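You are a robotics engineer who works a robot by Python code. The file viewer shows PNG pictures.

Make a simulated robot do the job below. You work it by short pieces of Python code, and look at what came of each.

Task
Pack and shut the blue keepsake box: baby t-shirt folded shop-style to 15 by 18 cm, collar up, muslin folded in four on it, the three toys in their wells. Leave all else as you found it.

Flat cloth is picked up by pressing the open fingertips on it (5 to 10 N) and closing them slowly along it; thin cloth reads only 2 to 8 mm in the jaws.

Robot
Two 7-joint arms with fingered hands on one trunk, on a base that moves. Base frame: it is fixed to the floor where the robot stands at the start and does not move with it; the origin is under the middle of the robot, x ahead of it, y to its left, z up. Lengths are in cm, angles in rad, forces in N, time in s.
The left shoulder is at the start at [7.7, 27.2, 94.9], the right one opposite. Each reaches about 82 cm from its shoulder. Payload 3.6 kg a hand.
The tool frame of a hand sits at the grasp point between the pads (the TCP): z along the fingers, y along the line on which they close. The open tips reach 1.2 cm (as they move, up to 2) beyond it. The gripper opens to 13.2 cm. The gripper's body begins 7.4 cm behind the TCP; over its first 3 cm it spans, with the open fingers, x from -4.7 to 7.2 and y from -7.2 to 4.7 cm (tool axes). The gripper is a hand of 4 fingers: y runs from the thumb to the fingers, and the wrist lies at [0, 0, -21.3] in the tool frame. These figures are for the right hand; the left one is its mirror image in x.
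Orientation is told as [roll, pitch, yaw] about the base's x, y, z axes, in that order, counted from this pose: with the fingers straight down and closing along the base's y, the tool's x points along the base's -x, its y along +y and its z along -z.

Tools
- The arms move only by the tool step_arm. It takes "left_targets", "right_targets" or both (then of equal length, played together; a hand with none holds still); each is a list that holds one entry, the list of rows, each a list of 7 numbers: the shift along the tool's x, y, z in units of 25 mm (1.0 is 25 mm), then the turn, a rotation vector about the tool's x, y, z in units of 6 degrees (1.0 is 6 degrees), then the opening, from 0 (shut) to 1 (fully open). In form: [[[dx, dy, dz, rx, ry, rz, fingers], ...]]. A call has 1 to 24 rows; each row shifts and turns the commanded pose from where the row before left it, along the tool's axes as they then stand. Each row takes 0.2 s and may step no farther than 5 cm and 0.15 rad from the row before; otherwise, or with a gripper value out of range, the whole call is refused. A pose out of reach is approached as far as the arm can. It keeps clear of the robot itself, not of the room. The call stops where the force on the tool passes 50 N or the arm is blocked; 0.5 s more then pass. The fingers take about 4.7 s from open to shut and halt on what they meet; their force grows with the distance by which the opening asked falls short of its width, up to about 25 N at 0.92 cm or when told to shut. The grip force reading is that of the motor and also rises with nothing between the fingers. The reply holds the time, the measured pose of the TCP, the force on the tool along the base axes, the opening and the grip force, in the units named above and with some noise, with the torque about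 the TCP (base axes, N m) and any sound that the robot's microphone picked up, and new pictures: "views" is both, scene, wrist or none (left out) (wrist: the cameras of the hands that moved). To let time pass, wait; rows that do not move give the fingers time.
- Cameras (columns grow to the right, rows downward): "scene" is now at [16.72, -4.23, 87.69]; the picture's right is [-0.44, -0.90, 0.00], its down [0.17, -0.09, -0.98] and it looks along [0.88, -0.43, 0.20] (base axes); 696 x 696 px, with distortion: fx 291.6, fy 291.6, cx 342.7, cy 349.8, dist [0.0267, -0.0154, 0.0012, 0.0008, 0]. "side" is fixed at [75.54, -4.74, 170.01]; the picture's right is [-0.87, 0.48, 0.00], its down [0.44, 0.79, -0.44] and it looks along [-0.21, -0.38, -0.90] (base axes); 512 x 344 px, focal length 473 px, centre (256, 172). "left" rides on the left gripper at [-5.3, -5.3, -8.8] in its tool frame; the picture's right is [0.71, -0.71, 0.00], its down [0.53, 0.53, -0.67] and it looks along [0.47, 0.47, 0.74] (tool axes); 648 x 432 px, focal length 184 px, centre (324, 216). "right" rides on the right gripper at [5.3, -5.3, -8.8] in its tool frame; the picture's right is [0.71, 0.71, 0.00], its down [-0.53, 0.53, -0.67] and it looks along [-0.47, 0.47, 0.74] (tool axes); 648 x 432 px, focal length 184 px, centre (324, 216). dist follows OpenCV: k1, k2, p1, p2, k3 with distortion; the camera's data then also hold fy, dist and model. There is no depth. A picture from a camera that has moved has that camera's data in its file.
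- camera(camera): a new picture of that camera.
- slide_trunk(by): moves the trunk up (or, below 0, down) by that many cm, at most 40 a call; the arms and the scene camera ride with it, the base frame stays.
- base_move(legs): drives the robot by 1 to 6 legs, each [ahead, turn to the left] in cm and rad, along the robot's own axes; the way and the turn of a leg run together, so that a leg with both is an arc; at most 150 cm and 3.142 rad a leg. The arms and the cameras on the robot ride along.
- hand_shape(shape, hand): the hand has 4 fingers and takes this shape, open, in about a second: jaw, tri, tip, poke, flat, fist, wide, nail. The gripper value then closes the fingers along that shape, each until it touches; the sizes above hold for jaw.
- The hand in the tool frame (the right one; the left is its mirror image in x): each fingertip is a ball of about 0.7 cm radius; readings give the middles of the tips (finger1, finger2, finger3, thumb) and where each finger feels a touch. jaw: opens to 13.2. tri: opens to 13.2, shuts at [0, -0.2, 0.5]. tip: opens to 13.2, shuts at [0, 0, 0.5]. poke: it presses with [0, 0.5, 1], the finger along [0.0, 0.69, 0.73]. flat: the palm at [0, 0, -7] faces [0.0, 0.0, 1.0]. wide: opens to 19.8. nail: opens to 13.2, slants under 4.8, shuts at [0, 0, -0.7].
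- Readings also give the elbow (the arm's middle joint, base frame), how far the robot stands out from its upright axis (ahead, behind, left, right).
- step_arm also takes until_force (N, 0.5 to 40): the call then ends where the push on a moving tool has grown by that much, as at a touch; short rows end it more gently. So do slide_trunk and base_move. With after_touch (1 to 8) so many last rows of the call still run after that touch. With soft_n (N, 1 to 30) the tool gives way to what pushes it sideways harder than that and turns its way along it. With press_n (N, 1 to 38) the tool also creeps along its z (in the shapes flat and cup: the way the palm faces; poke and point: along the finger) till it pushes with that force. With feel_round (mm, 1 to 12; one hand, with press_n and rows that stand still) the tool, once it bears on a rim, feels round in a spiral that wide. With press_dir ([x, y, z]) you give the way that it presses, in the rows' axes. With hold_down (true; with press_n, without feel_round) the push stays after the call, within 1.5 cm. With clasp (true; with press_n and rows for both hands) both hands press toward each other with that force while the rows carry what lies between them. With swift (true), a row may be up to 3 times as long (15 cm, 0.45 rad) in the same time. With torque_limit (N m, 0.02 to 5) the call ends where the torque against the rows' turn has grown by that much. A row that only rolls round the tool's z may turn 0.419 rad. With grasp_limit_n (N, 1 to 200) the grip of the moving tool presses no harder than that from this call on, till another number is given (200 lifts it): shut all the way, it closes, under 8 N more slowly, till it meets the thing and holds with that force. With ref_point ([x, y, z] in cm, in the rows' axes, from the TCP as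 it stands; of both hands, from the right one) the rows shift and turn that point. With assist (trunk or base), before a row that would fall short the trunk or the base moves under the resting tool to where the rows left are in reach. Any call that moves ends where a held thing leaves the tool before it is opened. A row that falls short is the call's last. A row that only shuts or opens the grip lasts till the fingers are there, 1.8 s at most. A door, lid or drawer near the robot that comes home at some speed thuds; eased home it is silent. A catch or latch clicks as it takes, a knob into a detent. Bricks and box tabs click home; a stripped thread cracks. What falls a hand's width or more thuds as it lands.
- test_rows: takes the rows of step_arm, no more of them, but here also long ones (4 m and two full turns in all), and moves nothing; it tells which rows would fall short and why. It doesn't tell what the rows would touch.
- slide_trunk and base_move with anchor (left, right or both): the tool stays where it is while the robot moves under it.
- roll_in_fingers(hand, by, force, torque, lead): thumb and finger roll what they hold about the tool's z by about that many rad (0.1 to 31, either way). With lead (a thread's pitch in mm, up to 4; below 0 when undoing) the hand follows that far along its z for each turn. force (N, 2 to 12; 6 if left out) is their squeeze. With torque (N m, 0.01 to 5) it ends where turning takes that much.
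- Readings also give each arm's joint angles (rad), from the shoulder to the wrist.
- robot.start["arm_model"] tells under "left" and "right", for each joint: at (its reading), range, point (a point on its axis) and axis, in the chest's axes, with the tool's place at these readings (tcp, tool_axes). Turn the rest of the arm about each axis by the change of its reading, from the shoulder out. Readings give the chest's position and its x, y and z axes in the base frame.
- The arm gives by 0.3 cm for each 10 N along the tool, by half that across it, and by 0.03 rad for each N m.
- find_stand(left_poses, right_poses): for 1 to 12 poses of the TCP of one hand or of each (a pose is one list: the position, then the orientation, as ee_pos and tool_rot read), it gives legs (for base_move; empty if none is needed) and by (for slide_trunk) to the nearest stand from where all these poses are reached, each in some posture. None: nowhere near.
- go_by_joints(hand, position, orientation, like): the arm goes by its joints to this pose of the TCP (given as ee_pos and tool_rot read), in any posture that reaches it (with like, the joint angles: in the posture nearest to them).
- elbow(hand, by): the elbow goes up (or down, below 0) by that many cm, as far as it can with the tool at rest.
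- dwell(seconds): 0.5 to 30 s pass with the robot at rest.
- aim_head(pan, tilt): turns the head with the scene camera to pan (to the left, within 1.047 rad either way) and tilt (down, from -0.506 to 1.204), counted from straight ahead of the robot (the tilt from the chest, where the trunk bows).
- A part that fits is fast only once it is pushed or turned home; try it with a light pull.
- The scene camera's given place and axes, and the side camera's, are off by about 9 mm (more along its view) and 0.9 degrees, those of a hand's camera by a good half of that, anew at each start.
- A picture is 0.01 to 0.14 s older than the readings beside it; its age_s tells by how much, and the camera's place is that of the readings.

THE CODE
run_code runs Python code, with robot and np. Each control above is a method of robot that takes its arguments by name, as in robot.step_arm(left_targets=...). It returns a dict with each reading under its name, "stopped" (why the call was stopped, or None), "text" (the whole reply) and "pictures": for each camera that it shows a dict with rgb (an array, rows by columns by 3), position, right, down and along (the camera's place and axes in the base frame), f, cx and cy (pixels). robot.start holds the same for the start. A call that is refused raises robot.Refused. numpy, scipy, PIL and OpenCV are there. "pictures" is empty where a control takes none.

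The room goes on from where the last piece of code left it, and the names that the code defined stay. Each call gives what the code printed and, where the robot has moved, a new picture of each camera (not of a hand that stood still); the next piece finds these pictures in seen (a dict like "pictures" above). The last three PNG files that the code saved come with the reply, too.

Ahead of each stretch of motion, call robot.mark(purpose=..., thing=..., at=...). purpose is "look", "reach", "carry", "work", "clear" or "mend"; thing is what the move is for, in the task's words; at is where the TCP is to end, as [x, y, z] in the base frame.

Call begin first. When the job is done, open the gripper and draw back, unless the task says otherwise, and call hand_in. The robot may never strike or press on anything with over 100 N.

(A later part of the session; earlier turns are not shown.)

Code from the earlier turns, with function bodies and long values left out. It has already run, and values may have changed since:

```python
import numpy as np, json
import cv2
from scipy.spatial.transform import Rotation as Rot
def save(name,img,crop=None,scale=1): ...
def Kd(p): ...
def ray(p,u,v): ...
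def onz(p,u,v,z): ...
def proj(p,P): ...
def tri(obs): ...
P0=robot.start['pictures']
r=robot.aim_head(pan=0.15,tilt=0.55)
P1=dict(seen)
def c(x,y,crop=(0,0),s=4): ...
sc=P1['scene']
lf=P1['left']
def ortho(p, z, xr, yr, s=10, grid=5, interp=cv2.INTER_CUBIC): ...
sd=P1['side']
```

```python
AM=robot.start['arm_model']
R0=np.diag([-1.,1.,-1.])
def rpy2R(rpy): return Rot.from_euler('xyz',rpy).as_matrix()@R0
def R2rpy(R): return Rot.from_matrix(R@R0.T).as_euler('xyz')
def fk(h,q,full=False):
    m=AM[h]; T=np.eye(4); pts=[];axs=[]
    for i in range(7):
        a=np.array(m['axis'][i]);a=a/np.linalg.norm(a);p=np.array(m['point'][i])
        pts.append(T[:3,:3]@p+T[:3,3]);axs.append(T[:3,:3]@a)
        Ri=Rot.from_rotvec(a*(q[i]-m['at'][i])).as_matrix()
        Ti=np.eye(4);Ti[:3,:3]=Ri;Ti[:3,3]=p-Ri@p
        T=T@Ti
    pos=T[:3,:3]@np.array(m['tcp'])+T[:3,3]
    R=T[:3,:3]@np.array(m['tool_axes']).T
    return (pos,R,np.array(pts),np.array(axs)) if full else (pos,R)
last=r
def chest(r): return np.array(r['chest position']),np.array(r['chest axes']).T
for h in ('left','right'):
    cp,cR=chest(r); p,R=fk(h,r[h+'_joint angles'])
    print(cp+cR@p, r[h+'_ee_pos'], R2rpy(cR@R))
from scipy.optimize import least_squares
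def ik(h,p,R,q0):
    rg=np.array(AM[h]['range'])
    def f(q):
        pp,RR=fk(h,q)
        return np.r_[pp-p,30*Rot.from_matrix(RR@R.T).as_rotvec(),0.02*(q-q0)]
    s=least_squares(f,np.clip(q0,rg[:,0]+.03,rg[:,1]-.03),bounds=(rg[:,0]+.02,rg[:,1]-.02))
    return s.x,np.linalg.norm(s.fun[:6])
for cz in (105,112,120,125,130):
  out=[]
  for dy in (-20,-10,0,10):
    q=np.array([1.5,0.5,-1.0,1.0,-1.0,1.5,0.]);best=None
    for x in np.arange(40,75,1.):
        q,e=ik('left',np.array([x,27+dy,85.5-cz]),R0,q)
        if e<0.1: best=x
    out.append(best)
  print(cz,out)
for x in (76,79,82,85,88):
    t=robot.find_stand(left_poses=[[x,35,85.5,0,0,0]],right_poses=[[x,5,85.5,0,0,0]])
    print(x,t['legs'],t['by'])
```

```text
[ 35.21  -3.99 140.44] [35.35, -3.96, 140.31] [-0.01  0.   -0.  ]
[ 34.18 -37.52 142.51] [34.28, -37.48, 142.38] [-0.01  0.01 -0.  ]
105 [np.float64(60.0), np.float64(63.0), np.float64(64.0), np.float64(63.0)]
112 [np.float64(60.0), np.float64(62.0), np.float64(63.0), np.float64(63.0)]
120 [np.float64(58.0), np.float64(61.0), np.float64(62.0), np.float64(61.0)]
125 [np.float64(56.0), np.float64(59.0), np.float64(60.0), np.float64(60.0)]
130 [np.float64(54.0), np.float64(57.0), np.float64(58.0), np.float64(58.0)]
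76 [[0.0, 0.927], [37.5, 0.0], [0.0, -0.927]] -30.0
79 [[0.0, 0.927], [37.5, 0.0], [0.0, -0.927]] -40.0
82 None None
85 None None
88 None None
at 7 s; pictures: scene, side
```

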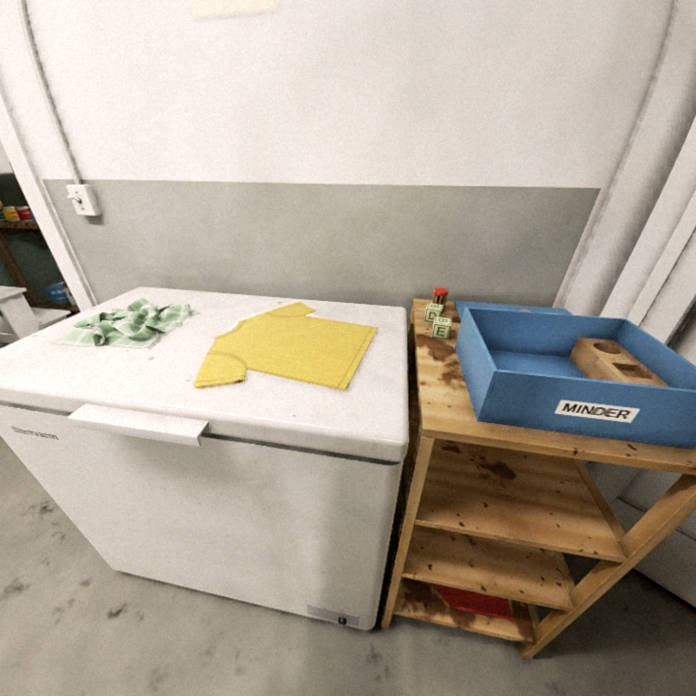

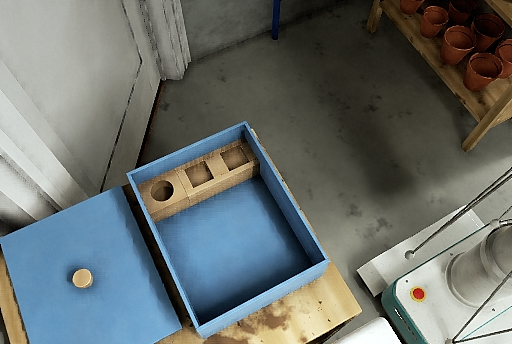

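```python
robot.mark(purpose="reach", thing="baby t-shirt", at=[60,33,100])
r=robot.hand_shape(shape='tip',hand='left')
r=robot.hand_shape(shape='tip',hand='right')
print(r['text'])
```

```text
t: 8.4
left_ee_pos: [35.35, -3.97, 140.31]
left_tool_rot: [-0.005, 0.002, -0.002]
left_wrist_force: [-0.1, -0.1, 0.0]
left_moment: [0.01, -0.01, -0.01]
left_width: 13.16
left_finger_force: 0.1
left_shape: tip
left_fingertips: [[-9.66, -0.01, -1.0], [-0.06, 7.3, 0.55], [9.68, 0.01, -1.01], [-0.04, -7.29, 0.46]]
left_joint angles: [2.194, 0.41, -1.159, 1.199, -1.005, 1.873, -0.164]
left_elbow: [28.5, 22.39, 151.5]
right_ee_pos: [34.28, -37.48, 142.39]
right_tool_rot: [-0.007, 0.007, -0.005]
right_wrist_force: [-0.2, 0.0, -0.1]
right_moment: [0.01, -0.03, 0.0]
right_width: 13.2
right_finger_force: 0.0
right_shape: tip
right_fingertips: [[9.49, 0.05, -0.93], [0.02, 7.24, 0.45], [-9.56, 0.05, -0.89], [-0.02, -7.26, 0.45]]
right_joint angles: [2.335, 1.529, -1.641, 1.67, -0.929, 2.012, 2.265]
right_elbow: [13.2, -51.7, 150.21]
trunk travel left (down, up): [-57.6, 10.0]
robot x, y, heading: [-0.17, 0.19, -0.004]
stands out: [46.0, 25.0, 34.0, 59.0]
chest position: [0.16, -0.01, 129.8]
chest axes: [[1.0, 0.0, -0.0032], [0.0, 1.0, 0.0001], [0.0032, -0.0001, 1.0]]
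head pan, tilt: [0.152, 0.55]
at 8 s; pictures: scene, side
```

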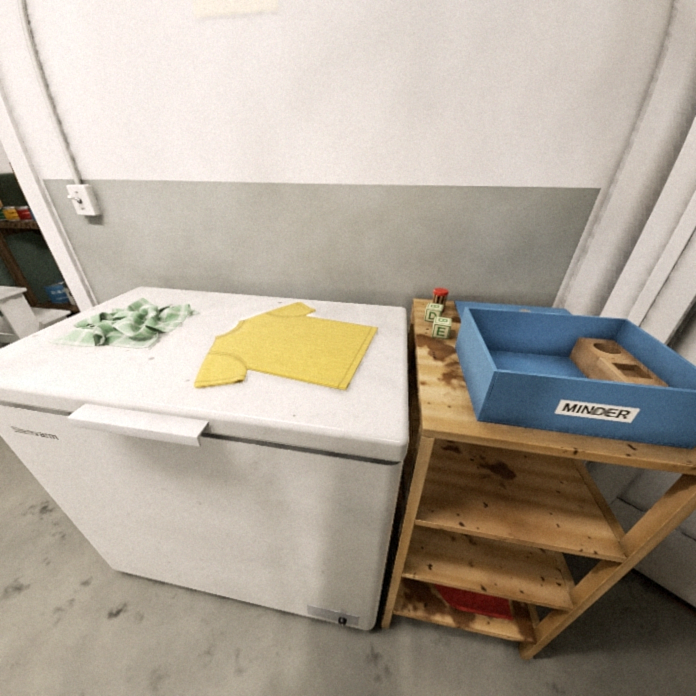

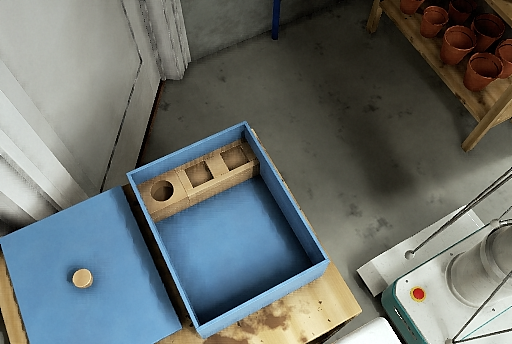

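```python
last=r
print('pot shelf legs',onz(sd,465,150,0),onz(sd,370,30,0),'door',onz(sd,162,80,0),onz(sd,135,170,0),'blue leg',onz(sd,275,39,0))
print('freezer foot',onz(sc,372,630,0),onz(sc,113,569,0),'shelf legs',onz(sc,386,628,0),onz(sc,527,658,0))
save('a',ortho(P1['left'],0,(-70,70),(-80,110),5,10))
save('b',ortho(P1['right'],0,(-70,110),(-110,60),5,10))
from scipy.spatial.transform import Slerp
def pose(h,r=None):
    r=r or last
    return np.array(r[h+'_ee_pos'],float),rpy2R(r[h+'_tool_rot'])
def Rd(yaw=0,pitch=0,roll=0):
    # yaw first about the vertical, then lean about base axes
    return Rot.from_euler('y',pitch).as_matrix()@Rot.from_euler('x',roll).as_matrix()@Rot.from_euler('z',yaw).as_matrix()@R0
def rows_from(p,R,seq):
    rows=[]
    for (p2,R2,g) in seq:
        d=R.T@(np.array(p2)-p); rv=Rot.from_matrix(R.T@R2).as_rotvec()
        rows.append([float(x) for x in np.r_[d/2.5,rv/np.radians(6),g]])
        p=np.array(p2,float);R=R2
    return rows
def seg(a,b,n,ease=False):
    (p0,Ra,g0),(p1,Rb,g1)=a,b
    rv=Rot.from_matrix(Ra.T@Rb).as_rotvec(); out=[]
    for k in range(1,n+1):
        t=k/n
        if ease: t=0.5*t+0.5*(0.5-0.5*np.cos(np.pi*t))
        out.append((np.array(p0)+(np.array(p1)-np.array(p0))*t,Ra@Rot.from_rotvec(rv*t).as_matrix(),g0+(g1-g0)*t))
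    return out
G={'left':1.0,'right':1.0}
def cur(h): 
    p,R=pose(h); return (p,R,G[h])
def nsteps(a,b,v=4.0,w=0.11):
    return int(max(1,np.ceil(np.linalg.norm(np.array(b[0])-a[0])/v),np.ceil(np.linalg.norm(Rot.from_matrix(a[1].T@b[1]).as_rotvec())/w)))
def brief(r,hs=('left','right')):
    print('t',r['t'],'stopped',r['stopped'],'base',r.get('robot x, y, heading'),'chest',r.get('chest position'))
    for h in hs:
        print(' ',h,r[h+'_ee_pos'],r[h+'_tool_rot'],'F',r[h+'_wrist_force'],'w',r[h+'_width'],'gf',r[h+'_finger_force'],'q',r[h+'_joint angles'])
    known=('t:','left_ee','left_tool','left_wrist_f','left_mom','left_wid','left_finger_f','left_shape','left_fingertips','left_joint','left_elbow','right_ee','right_tool','right_wrist_f','right_mom','right_wid','right_finger_f','right_shape','right_fingertips','right_joint','right_elbow','trunk travel','robot x','stands out','chest','head pan')
    for l in r['text'].split('\n'):
        if not l.startswith(known): print('  >',l)
def play(L=None,R=None,test=False,quiet=False,**kw):
    global last
    rows={}
    for h,s in (('left',L),('right',R)):
        if s is not None: rows[h]=rows_from(*pose(h),s)
    n=len(list(rows.values())[0])
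    if test:
        t=robot.test_rows(**{h+'_targets':[v[:24]] for h,v in rows.items()}); print(t['text']); return t
    for i in range(0,n,24):
        last=robot.step_arm(**{h+'_targets':[v[i:i+24]] for h,v in rows.items()},**kw)
        for h,v in rows.items(): G[h]=v[i:i+24][-1][6]
        if last['stopped']: break
    if not quiet: brief(last,tuple(rows))
    return last
def move(L=None,R=None,v=4.0,w=0.11,n=None,ease=True,**kw):
    T={h:t for h,t in (('left',L),('right',R)) if t is not None}
    if n is None: n=max(nsteps(cur(h),t,v*(0.85 if ease else 1),w*(0.9 if ease else 1)) for h,t in T.items())
    S={h:seg(cur(h),t,n,ease) for h,t in T.items()}
    return play(S.get('left'),S.get('right'),**kw)
```

```text
pot shelf legs [-43.95 -44.12   0.  ] [ -46.73 -115.51    0.  ] door [  50.11 -136.32    0.  ] [  77.63 -101.02    0.  ] blue leg [  -5.15 -132.34    0.  ]
freezer foot [50.44 -2.36  0.  ] [52.65 88.18  0.  ] shelf legs [51.54 -6.54 -0.  ] [ 50.85 -46.61   0.  ]
at 8 s; pictures: a.png, b.png
```

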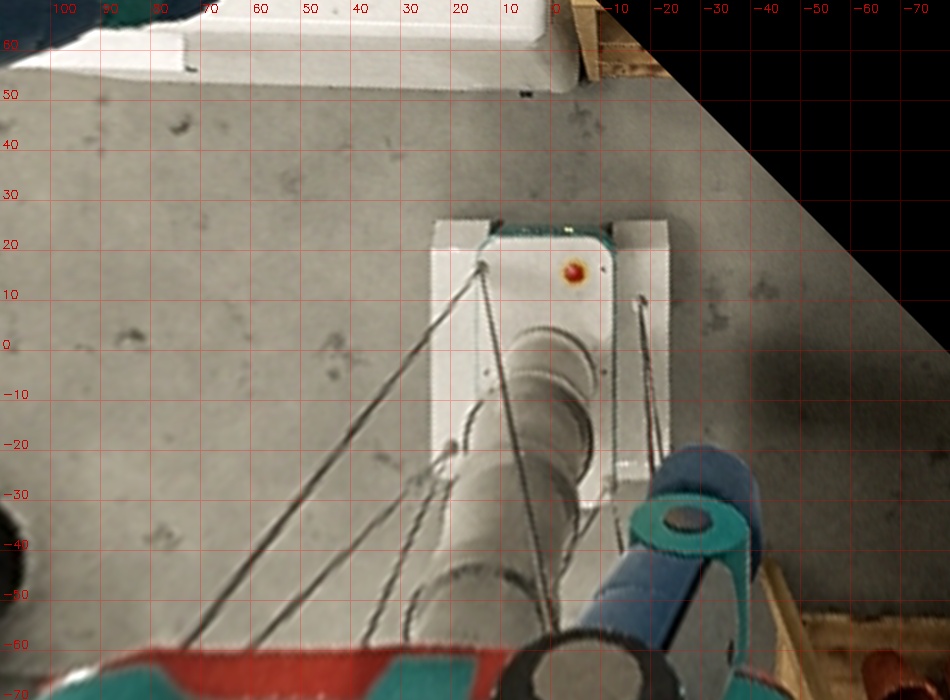

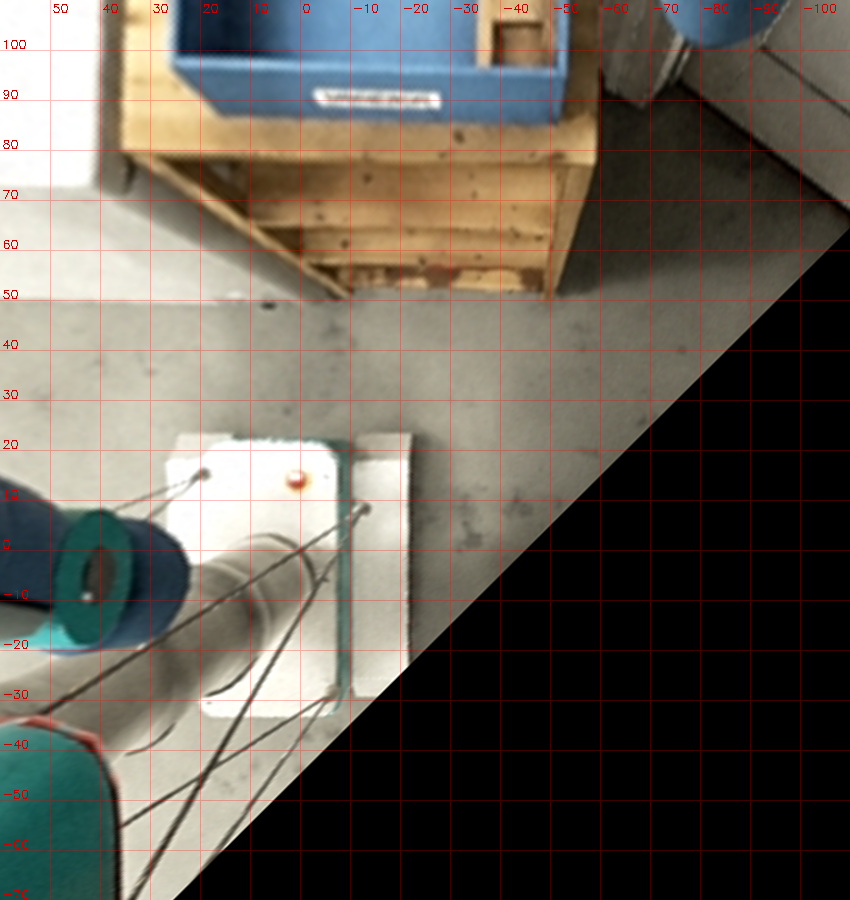

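```python
robot.mark(purpose="reach", thing="baby t-shirt", at=[56,13,140])
th=2*np.arctan2(17,21); Rr=21/np.sin(th)
last=robot.base_move(legs=[[0,float(th)],[float(Rr*th),float(-th)]])
brief(last)
```

```text
t 15.9 stopped None base [21.76, 18.71, -0.003] chest [21.78, 18.69, 129.81]
  left [57.0, 14.47, 140.37] [-0.007, 0.0, -0.007] F [-0.1, 0.0, 0.2] w 13.16 gf 0.1 q [2.196, 0.408, -1.159, 1.192, -1.007, 1.874, -0.166]
  right [55.7, -19.09, 142.48] [-0.005, 0.005, -0.011] F [0.0, -0.2, -0.3] w 13.18 gf 0.1 q [2.334, 1.531, -1.635, 1.669, -0.93, 2.016, 2.264]
  > cut short: leg 2
at 16 s; pictures: scene, right, left, side
```

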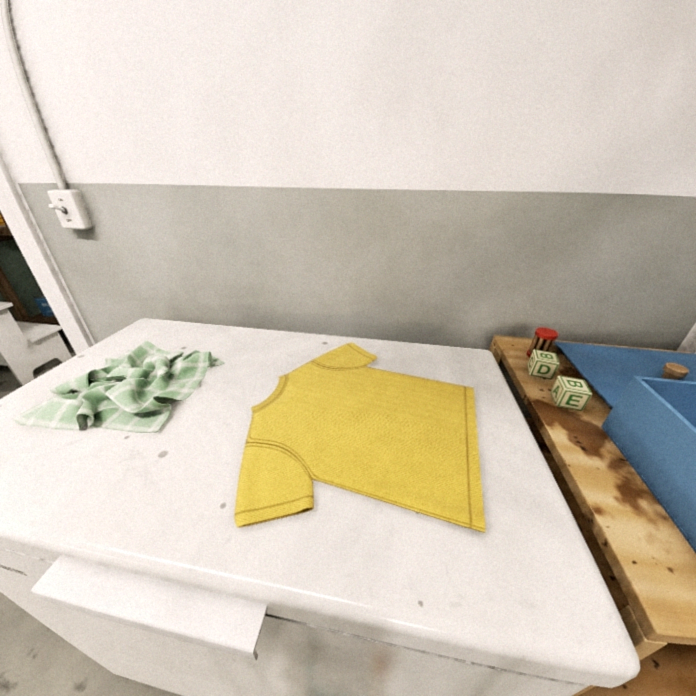

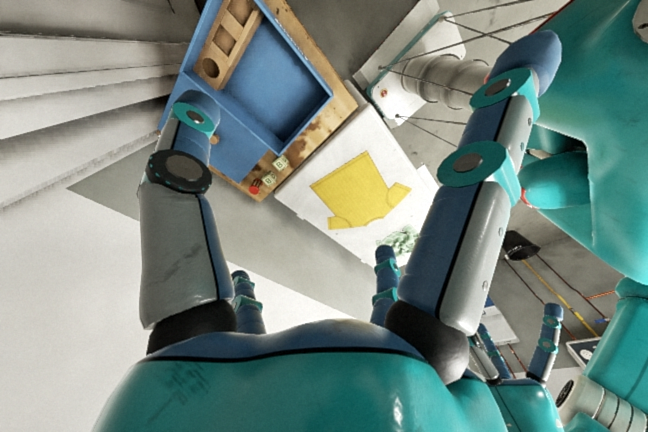

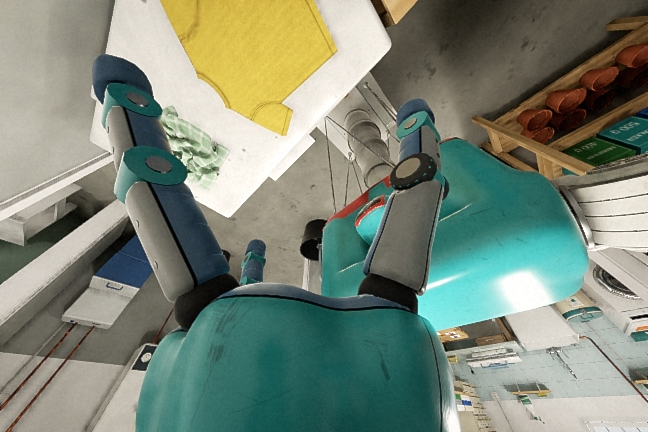

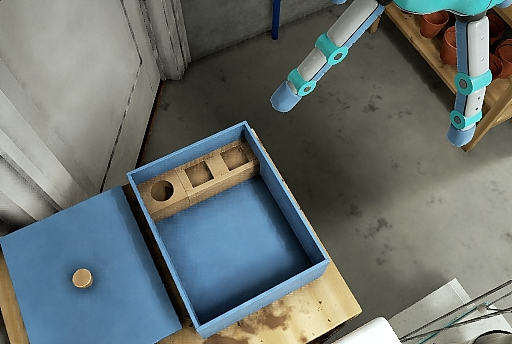

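```python
P2=dict(seen); r2=last
print(last['text'][-600:])
save('a',P2['scene'],(220,330,500,545),5)
save('b',P2['left'],(140,0,400,200),5)
save('c',ortho(P2['scene'],84,(45,110),(-25,90),11))
```

```text
3]
right_moment: [0.02, 0.0, 0.01]
right_width: 13.18
right_finger_force: 0.1
right_shape: tip
right_fingertips: [[9.49, 0.05, -0.93], [0.02, 7.24, 0.45], [-9.56, 0.05, -0.89], [-0.02, -7.26, 0.45]]
right_joint angles: [2.334, 1.531, -1.635, 1.669, -0.93, 2.016, 2.264]
right_elbow: [34.7, -33.19, 150.1]
trunk travel left (down, up): [-57.5, 10.0]
robot x, y, heading: [21.76, 18.71, -0.003]
stands out: [46.0, 25.0, 34.0, 59.0]
chest position: [21.78, 18.69, 129.81]
chest axes: [[1.0, -0.0052, -0.0024], [0.0052, 1.0, -0.0001], [0.0024, 0.0001, 1.0]]
head pan, tilt: [0.152, 0.55]
cut short: leg 2
at 16 s; pictures: a.png, b.png, c.png
```

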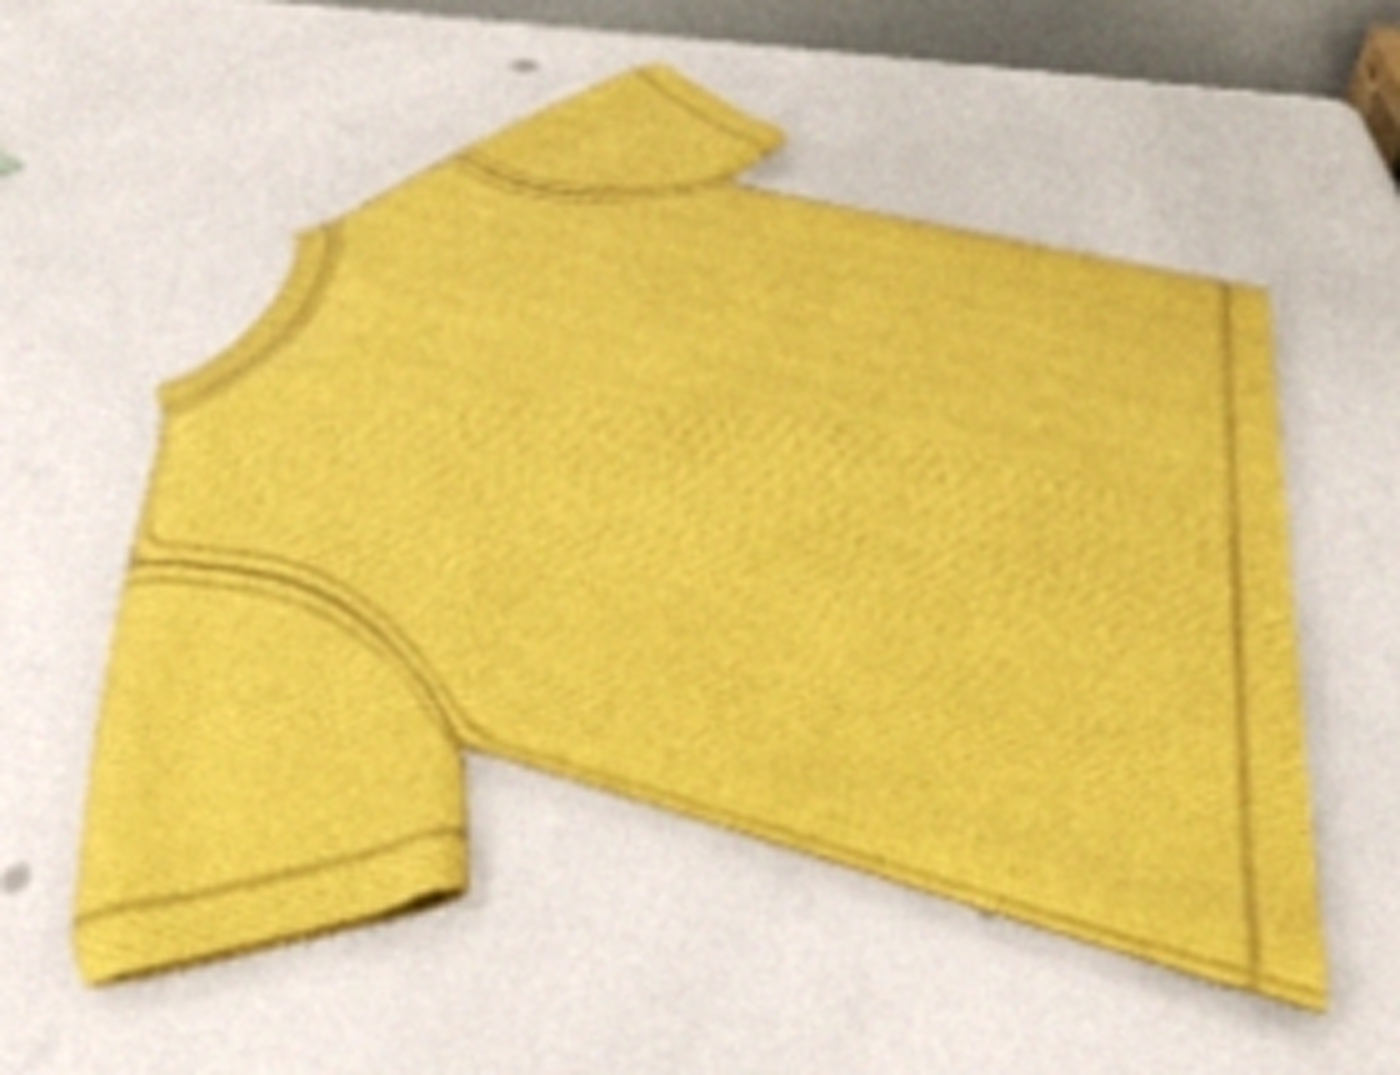

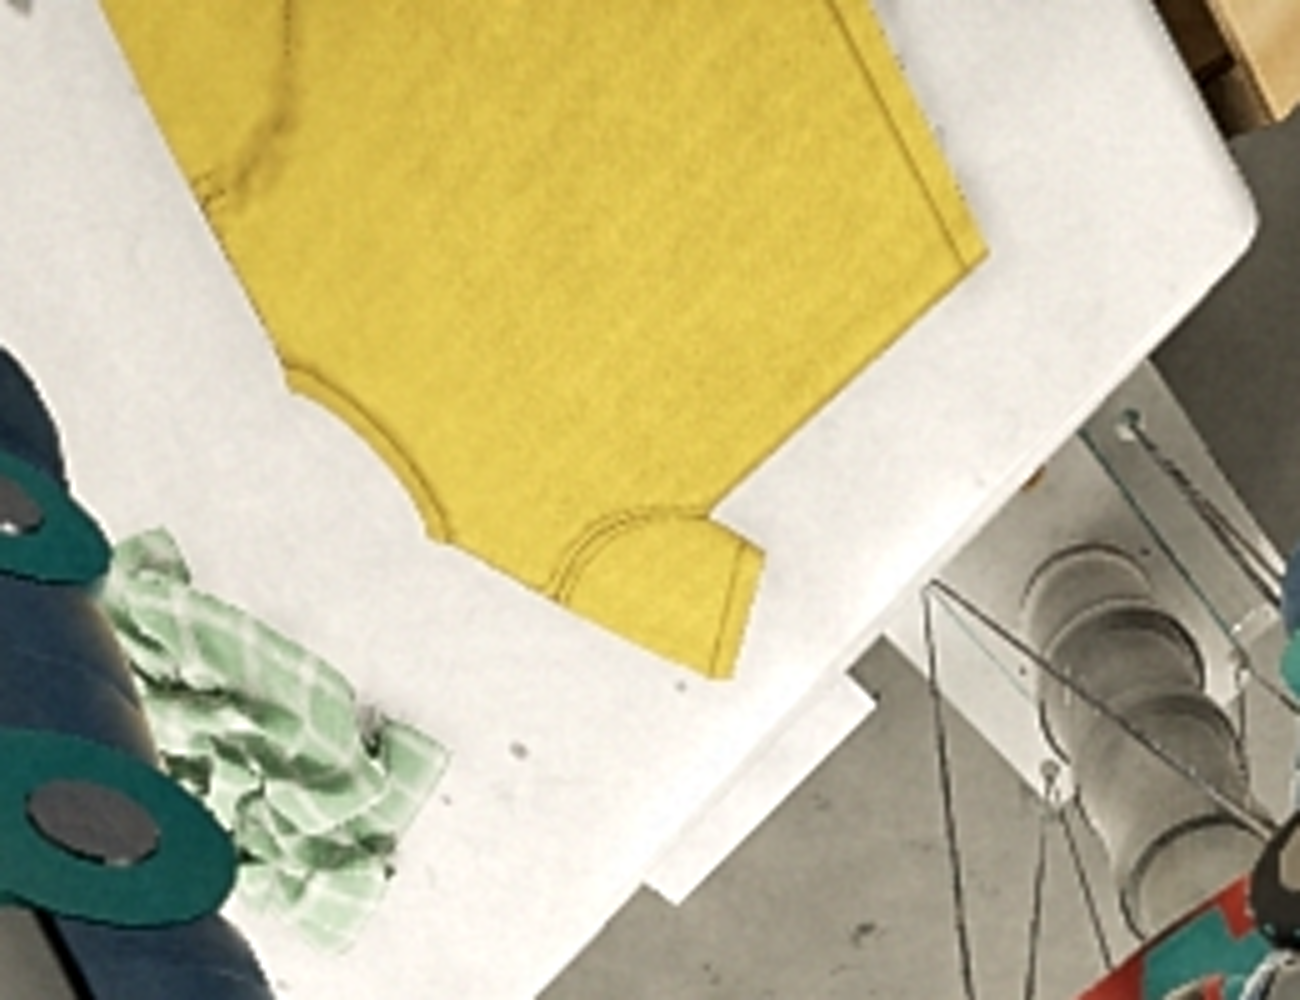

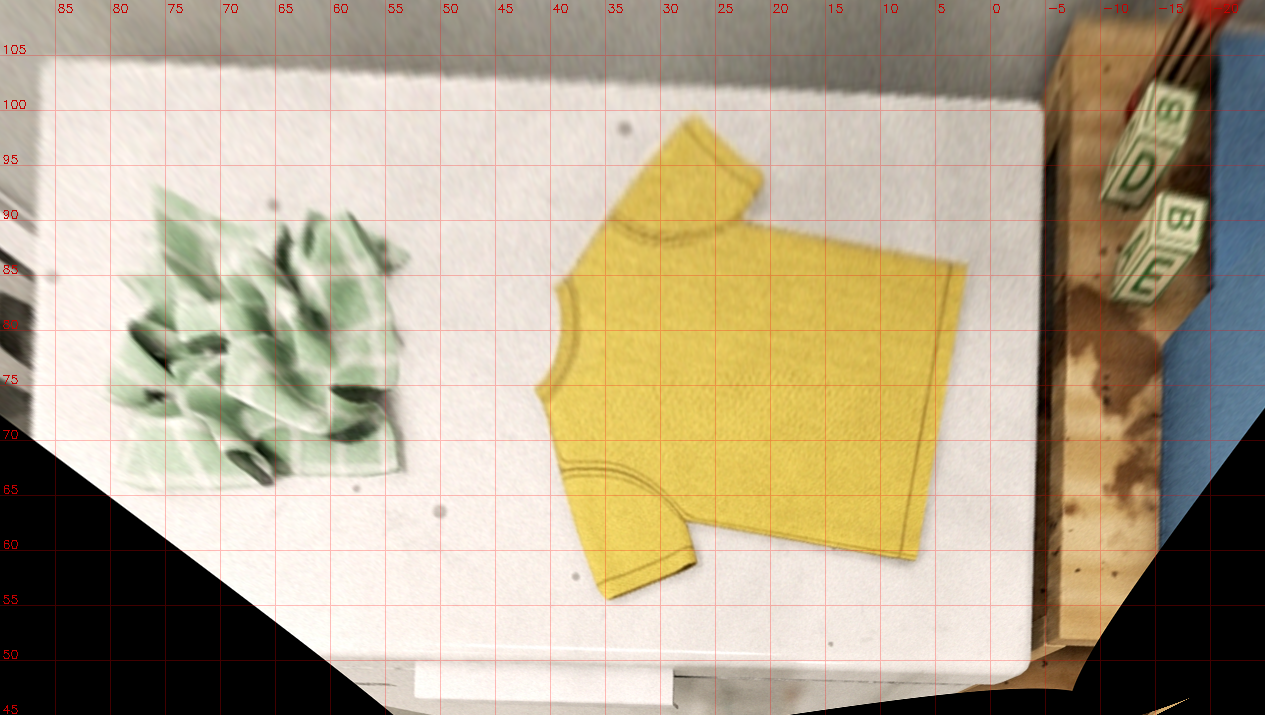

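```python
def crops(items,half=14,s=8,cols=6):
    # items: (label,pic,u,v) -> contact sheet with a cross at the centre
    tiles=[]
    for lab,p,u,v in items:
        M=np.array([[1/s,0,u-half],[0,1/s,v-half]],np.float32)
        t=cv2.warpAffine(np.ascontiguousarray(p['rgb']),M,(2*half*s,2*half*s),flags=cv2.INTER_CUBIC|cv2.WARP_INVERSE_MAP)
        m=half*s
        for a,b in (((m-14,m),(m-4,m)),((m+4,m),(m+14,m)),((m,m-14),(m,m-4)),((m,m+4),(m,m+14))): cv2.line(t,a,b,(255,0,0),1)
        cv2.putText(t,'%s %.1f,%.1f'%(lab,u,v),(2,12),0,0.4,(255,0,255),1)
        tiles.append(t)
    while len(tiles)%cols: tiles.append(np.zeros_like(tiles[0]))
    return np.vstack([np.hstack(tiles[i:i+cols]) for i in range(0,len(tiles),cols)])
save('a',P2['right'],(170,0,450,280),5)
save('b',P1['right'],(200,70,410,280),6)
save('c',P2['scene'],(480,310,696,460),6)
```

```text
at 16 s; pictures: a.png, b.png, c.png
```

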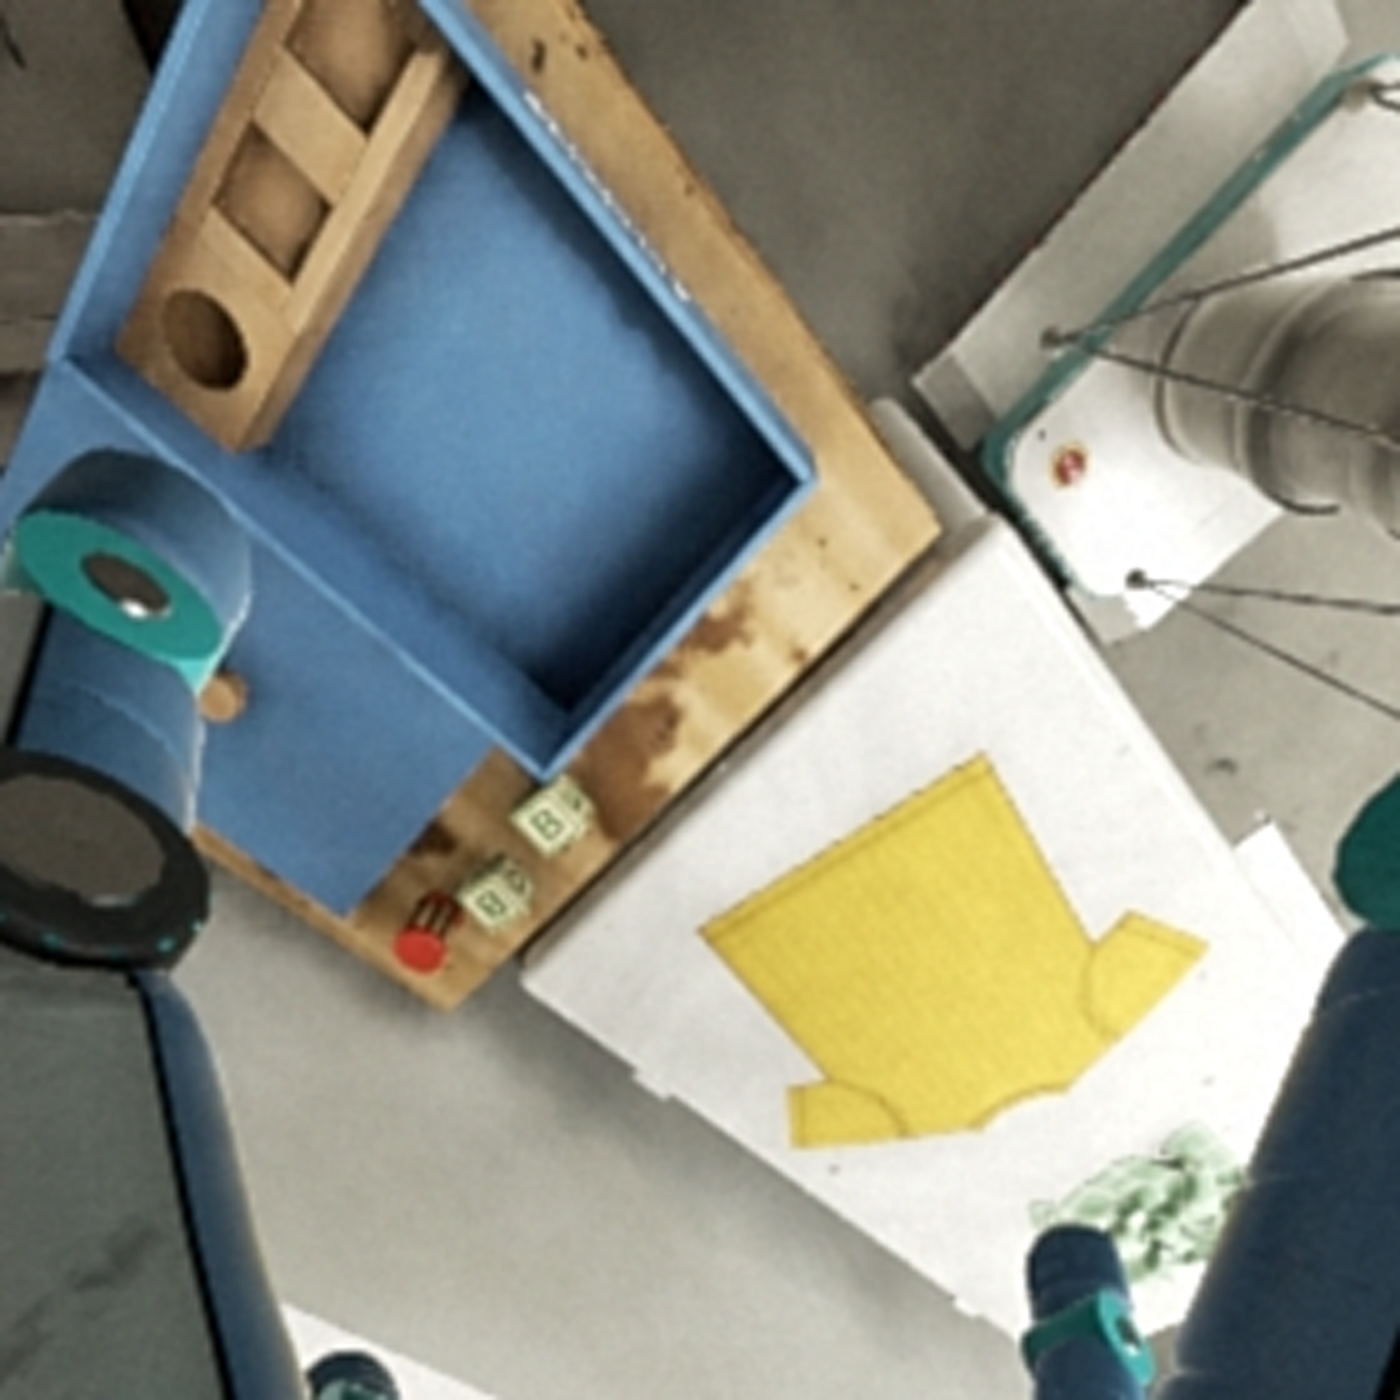

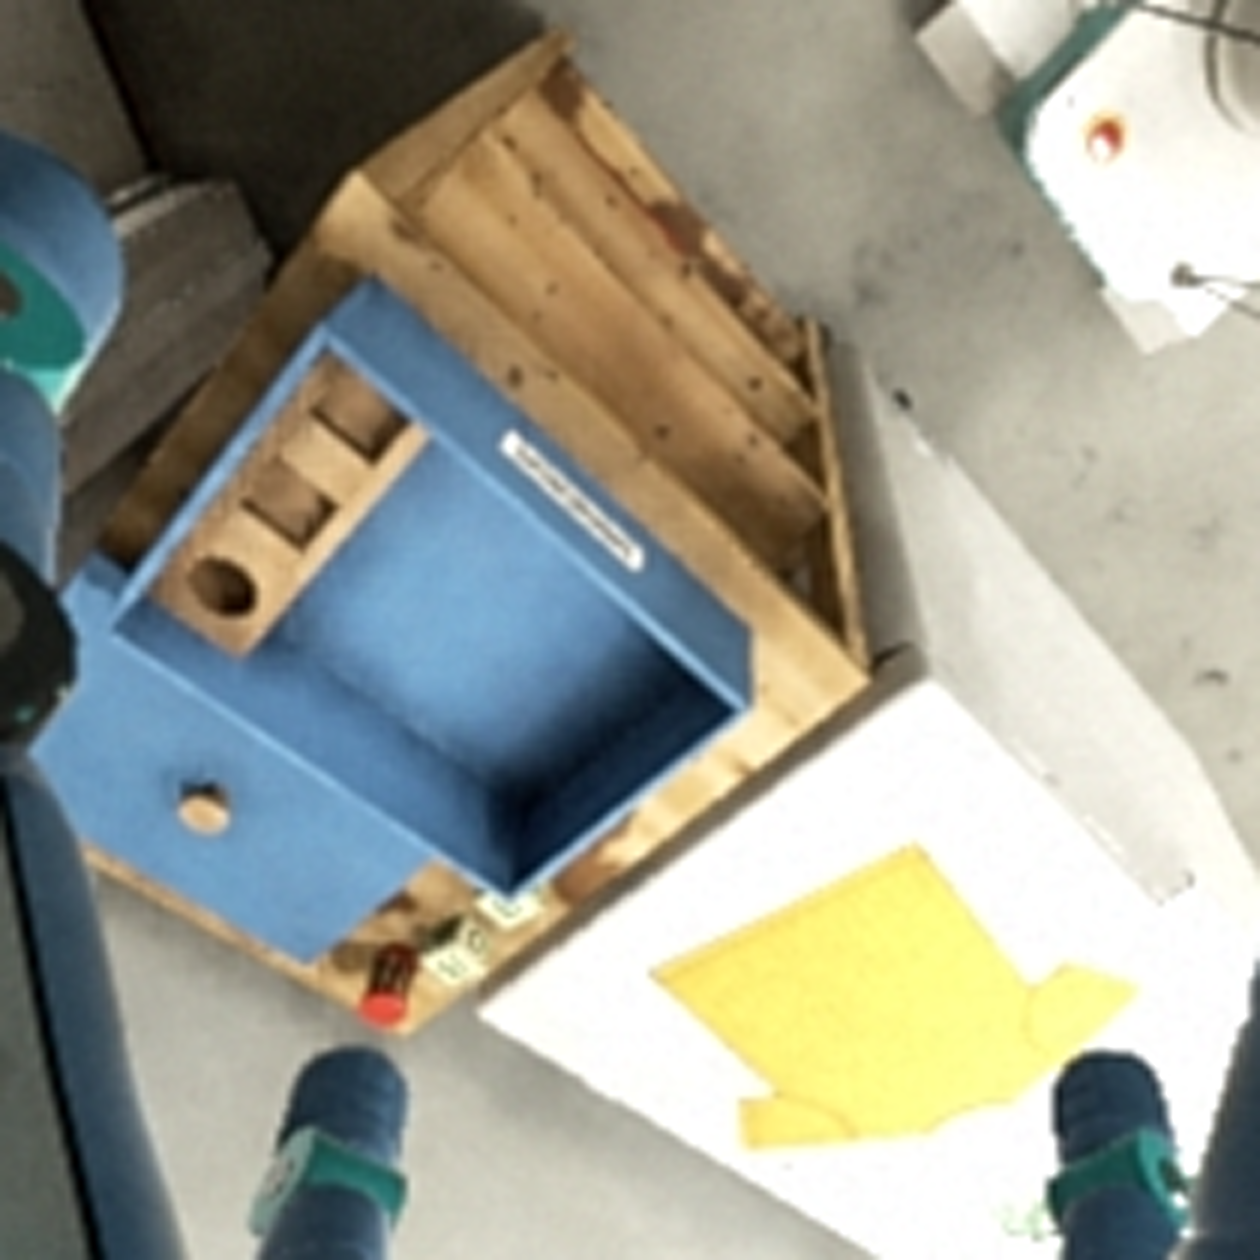

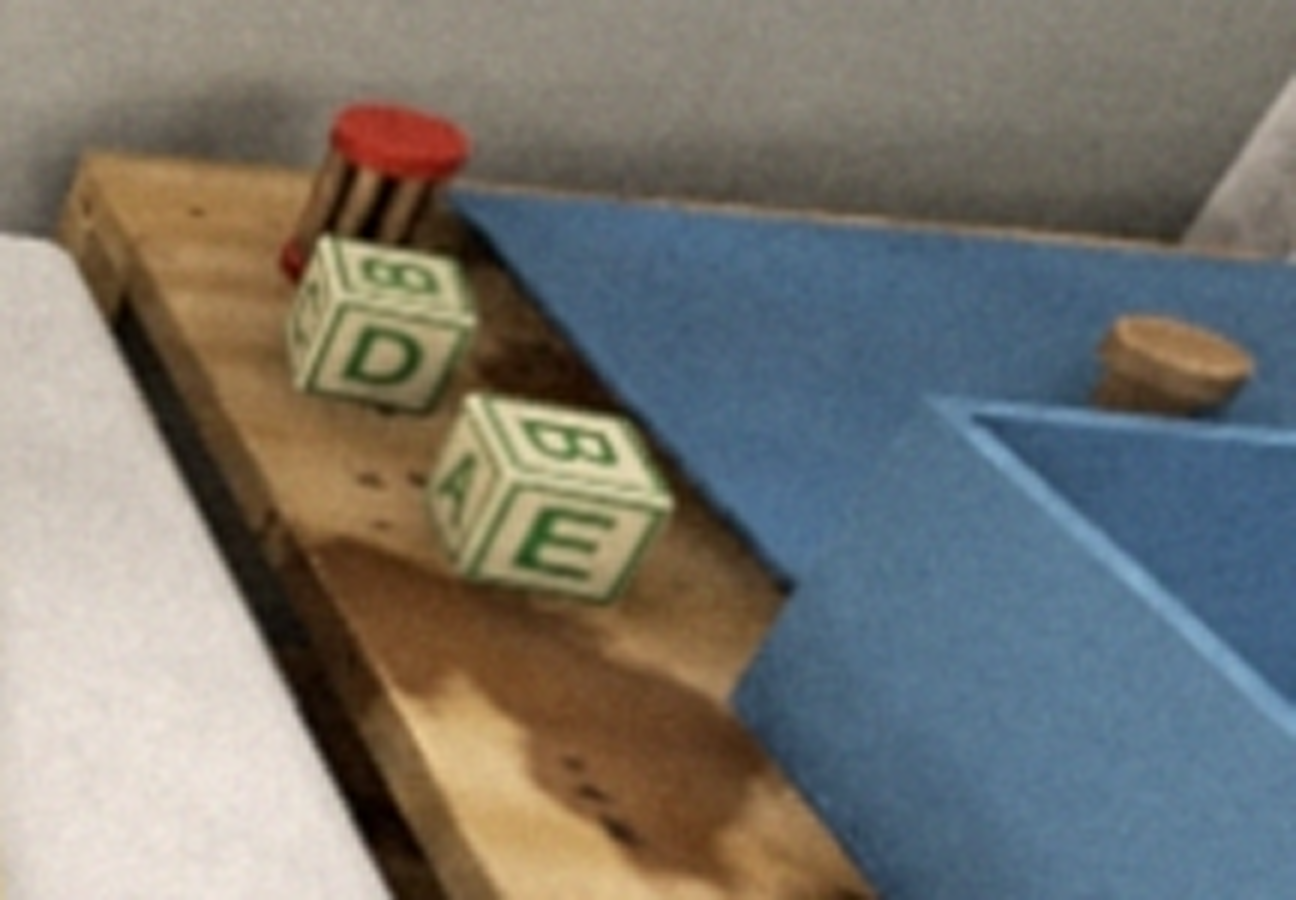

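```python
VIEWS={}; OBS=[]
def addview(name,cam,p): VIEWS[name]=(cam,p)
def addobs(view,crop,s,d):
    for k,(x,y) in d.items(): OBS.append((view,k,*c(x,y,crop,s)))
for n,P in (('0',P0),('1',P1),('2',P2)):
    for cam in P: addview(cam+n,cam,P[cam])
addobs('scene2',(220,330),5,dict(hn=(1328,1012),hf=(1268,288),an=(464,748),af=(735,183),cn=(157,388),cf=(296,234),sn1=(85,987),sn2=(468,892),sf1=(660,62),sf2=(785,137),stF=(524,66),stN=(15,878)))
addobs('left2',(140,0),5,dict(hn=(990,255),an=(712,514),cn=(430,540),cf=(290,390),sn1=(730,682),sn2=(766,552),stN=(681,686),stM=(519,750)))
addobs('right2',(170,0),5,dict(hn=(982,750),hf=(696,931),an=(1095,944),af=(830,1079),cn=(1067,1092),cf=(980,1131),sn1=(1211,944),sn2=(1129,909),sf1=(793,1148),sf2=(787,1088),stF=(834,1169),stM=(1209,1080),bnl=(814,481),bfl=(543,783),bfr=(50,358),shnl=(941,530),shfl=(446,1012),lfl=(345,918)))
addobs('right1',(200,70),6,dict(hn=(917,841),hf=(648,972),an=(1035,988),af=(776,1094),sn1=(1140,990),sn2=(1060,963),sf1=(745,1150),sf2=(738,1100),bnl=(750,710),bfl=(511,900),bfr=(108,630),bnr=(322,325),shnl=(872,680),shfl=(408,1036),lfl=(308,965)))
addobs('scene1',(30,270),4,dict(hn=(1268,480),hf=(1390,230),an=(868,398),af=(1103,183),cn=(742,270),cf=(838,207),sn1=(662,472),sn2=(858,443),sf1=(1082,127),sf2=(1143,161),stF=(1000,130),stM=(485,354),stN=(631,441)))
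addobs('scene1',(400,270),4,dict(bnl=(383,404),bfl=(262,148),bfr=(905,196),shnl=(92,635),shfl=(53,116),lfl=(218,124)))
addobs('scene2',(480,310),6,dict(shfl=(85,155),bfl=(925,395),lfl=(440,192)))
addobs('side1',(0,0),2.5,dict(bnl=(823,654),bnr=(615,302),bfr=(316,434),bfl=(493,826),shnl=(905,777)))
addobs('scene0',(0,320),2.5,dict(bnl=(724,90),bnr=(1131,122),bfl=(648,133),shnl=(535,293),hf=(386,253)))
addobs('left1',(0,0),4,dict(hn=(905,155),an=(740,376),cn=(525,397),cf=(358,265),stM=(645,575)))
OBS.append(('scene2','stM',163,454.5))
CAMS=['scene','left','right','side']
CAL={k:np.zeros(6) for k in CAMS}
def corr(p,d):
    A=np.array([p['right'],p['down'],p['along']],float).T
    U,_,Vt=np.linalg.svd(A);A=U@Vt
    B=A@Rot.from_rotvec(d[3:]).as_matrix()
    q=dict(p);q['position']=np.array(p['position'])+A@d[:3];q['right'],q['down'],q['along']=B.T
    return q
def fix(p,cam): return corr(p,CAL[cam])
KNOWN={}; PLANE={}
def BA(show=True):
    global PTS,VD,ZT
    vs=sorted({o[0] for o in OBS}); ks=sorted({o[1] for o in OBS})
    X0={}
    for k in ks:
        ob=[(fix(VIEWS[v][1],VIEWS[v][0]),u,w) for v,kk,u,w in OBS if kk==k]
        X0[k]=np.array(KNOWN[k][0]) if k in KNOWN else (tri(ob)[0] if len(ob)>1 else onz(*ob[0],84))
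    byv={v:[o for o in OBS if o[0]==v] for v in vs}
    def un(x):
        return {k:x[6*i:6*i+6] for i,k in enumerate(CAMS)},{v:x[24+6*i:30+6*i] for i,v in enumerate(vs)},{k:x[24+6*len(vs)+3*i:27+6*len(vs)+3*i] for i,k in enumerate(ks)},x[-1]
    def f(x,rep=False):
        C,V,X,zt=un(x);res=[]
        for v in vs:
            cam,p=VIEWS[v];q=corr(p,C[cam]+V[v])
            e=proj(q,[X[o[1]] for o in byv[v]])-np.array([o[2:] for o in byv[v]])
            res+=list(e.ravel()/0.5)
            if rep: print(v,np.sqrt((e**2).mean()).round(2),[(o[1],ee.round(1).tolist()) for o,ee in zip(byv[v],e) if np.abs(ee).max()>1.2],V[v][:3],np.degrees(V[v][3:]))
            s={'scene':(0.12,0.002),'side':(0.001,0.0001)}.get(cam,(0.2,0.004))
            res+=list(V[v][:3]/s[0])+list(V[v][3:]/s[1])
        for k in CAMS:
            s=(0.7,0.012) if k in('scene','side') else (0.35,0.007)
            res+=list(C[k][:3]/s[0])+list(C[k][3:]/s[1])
        for k in ks:
            if k in PLANE: res.append((X[k][2]-zt-PLANE[k][0])/PLANE[k][1])
            if k in KNOWN: res+=list((X[k]-KNOWN[k][0])/KNOWN[k][1])
        res.append((zt-ZT0[0])/ZT0[1])
        return np.array(res)
    x0=np.r_[np.concatenate([CAL[k] for k in CAMS]),np.zeros(6*len(vs)),np.concatenate([X0[k] for k in ks]),ZT0[0]]
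    s=least_squares(f,x0,loss='soft_l1',f_scale=2,x_scale='jac')
    C,VD,PTS,ZT=un(s.x)
    for k in CAMS: CAL[k]=C[k].copy()
    if show:
        f(s.x,True)
        for k in CAMS: print(k,CAL[k][:3],np.degrees(CAL[k][3:]))
        print('ZT',ZT)
        for k in ks: print(k,PTS[k])
ZT0=(84,3)
for k in ('stF','stM','stN'): PLANE[k]=(0,0.02)
for k in ('hn','hf','an','af','cn','cf','sn1','sn2','sf1','sf2'): PLANE[k]=(0.25,0.2)
BA()
```

```text
left1 0.68 [('cn', [-1.9, -0.0])] [ 0.1   0.04 -0.08] [-0.08 -0.08  0.01]
left2 0.34 [] [ 0.07  0.05 -0.04] [-0.04  0.17 -0.01]
right1 0.32 [] [ 0.    0.07 -0.15] [-0.02 -0.06 -0.12]
right2 0.24 [] [0.08 0.02 0.21] [-0.02  0.01  0.02]
scene0 0.13 [] [-0.05  0.01 -0.06] [-0.03  0.02  0.01]
scene1 0.33 [] [ 0.03 -0.03  0.04] [ 0.03 -0.    0.03]
scene2 0.19 [] [0.04 0.02 0.03] [-0.   -0.01 -0.05]
side1 0.25 [] [-0.  0.  0.] [-0.  0. -0.]
scene [1.01 0.35 0.21] [-0.07  0.51 -0.43]
left [ 0.77  0.32 -0.44] [-0.4   0.26  0.02]
right [0.28 0.27 0.13] [-0.13 -0.15 -0.33]
side [-0.05  0.02  0.35] [-0.39  0.39 -0.34]
ZT 84.49063471147609
af [88.34 20.87 84.8 ]
an [61.94 25.85 84.77]
bfl [ 78.42 -16.92  94.29]
bfr [ 77.77 -46.74  94.22]
bnl [ 54.97 -16.37  94.25]
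bnr [ 54.24 -46.22  94.35]
cf [82.48 37.33 84.6 ]
cn [73.31 38.96 84.66]
hf [84.85  1.   84.7 ]
hn [58.62  5.65 84.82]
lfl [104.42 -20.77  85.39]
sf1 [97.37 24.98 84.91]
sf2 [92.06 18.98 84.84]
shfl [107.79  -9.15  84.1 ]
shnl [51.94 -7.55 84.21]
sn1 [55.09 32.8  84.69]
sn2 [58.31 24.88 84.82]
stF [96.8  31.18 84.49]
stM [62.84 47.36 84.49]
stN [57.25 35.63 84.49]
at 16 s; pictures: none, as the robot has not moved
```

```python
H=(PTS['hn']+PTS['hf'])/2; Cc=(PTS['cn']+PTS['cf'])/2
uu=(Cc-H); uu[2]=0; Ls=np.linalg.norm(uu); uu/=Ls; vv=np.array([uu[1],-uu[0],0])
def S(u,v,z): p=H+u*uu+v*vv; p[2]=z; return p
for k in ('hn','hf','an','af','cn','cf','sn1','sn2','sf1','sf2'): print(k,round((PTS[k]-H)@uu,2),round((PTS[k]-H)@vv,2))
yaw0=-np.arctan2(uu[0],uu[1]); print(yaw0,Ls)
TL=(S(24.4,-18.3,97),Rd(yaw0),0.30); TR=(S(3.6,-12.4,97),Rd(yaw0),0.30)
print(TL[0],TR[0])
move(TL,TR,test=True)
cp,cR=chest(last)
for h,T in (('left',TL),('right',TR)):
    q=np.array(last[h+'_joint angles'])
    for p,R,g in seg(cur(h),T,8): q,e=ik(h,cR.T@(p-cp),cR.T@R,q)
    print(h,q,e)
```

```text
hn 0.01 -13.32
hf -0.01 13.32
an 20.47 -13.57
af 20.17 13.3
cn 35.36 -4.66
cf 35.35 4.66
sn1 26.12 -21.52
sn2 18.88 -16.98
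sf1 25.79 21.47
sf2 18.96 17.29
-0.17511666955611313 35.35915009741424
[57.97 30.54 97.  ] [60.15  9.03 97.  ]
every row is in reach
left fingertips at the last pose, as now bent (base frame): [[67.4, 28.9, 98.1], [59.2, 37.8, 96.6], [48.5, 32.2, 98.1], [56.7, 23.4, 96.6]]
right fingertips at the last pose, as now bent (base frame): [[50.8, 10.6, 98.0], [61.4, 16.1, 96.6], [69.5, 7.3, 98.0], [58.9, 1.8, 96.6]]
left [ 1.39  0.71 -1.63  1.96 -1.78  1.21 -0.18] 3.3259548656619292e-06
right [ 2.07  0.27 -2.44  1.81 -0.92  0.4   2.98] 1.3411124727616494e-05
at 16 s; pictures: scene, side
```

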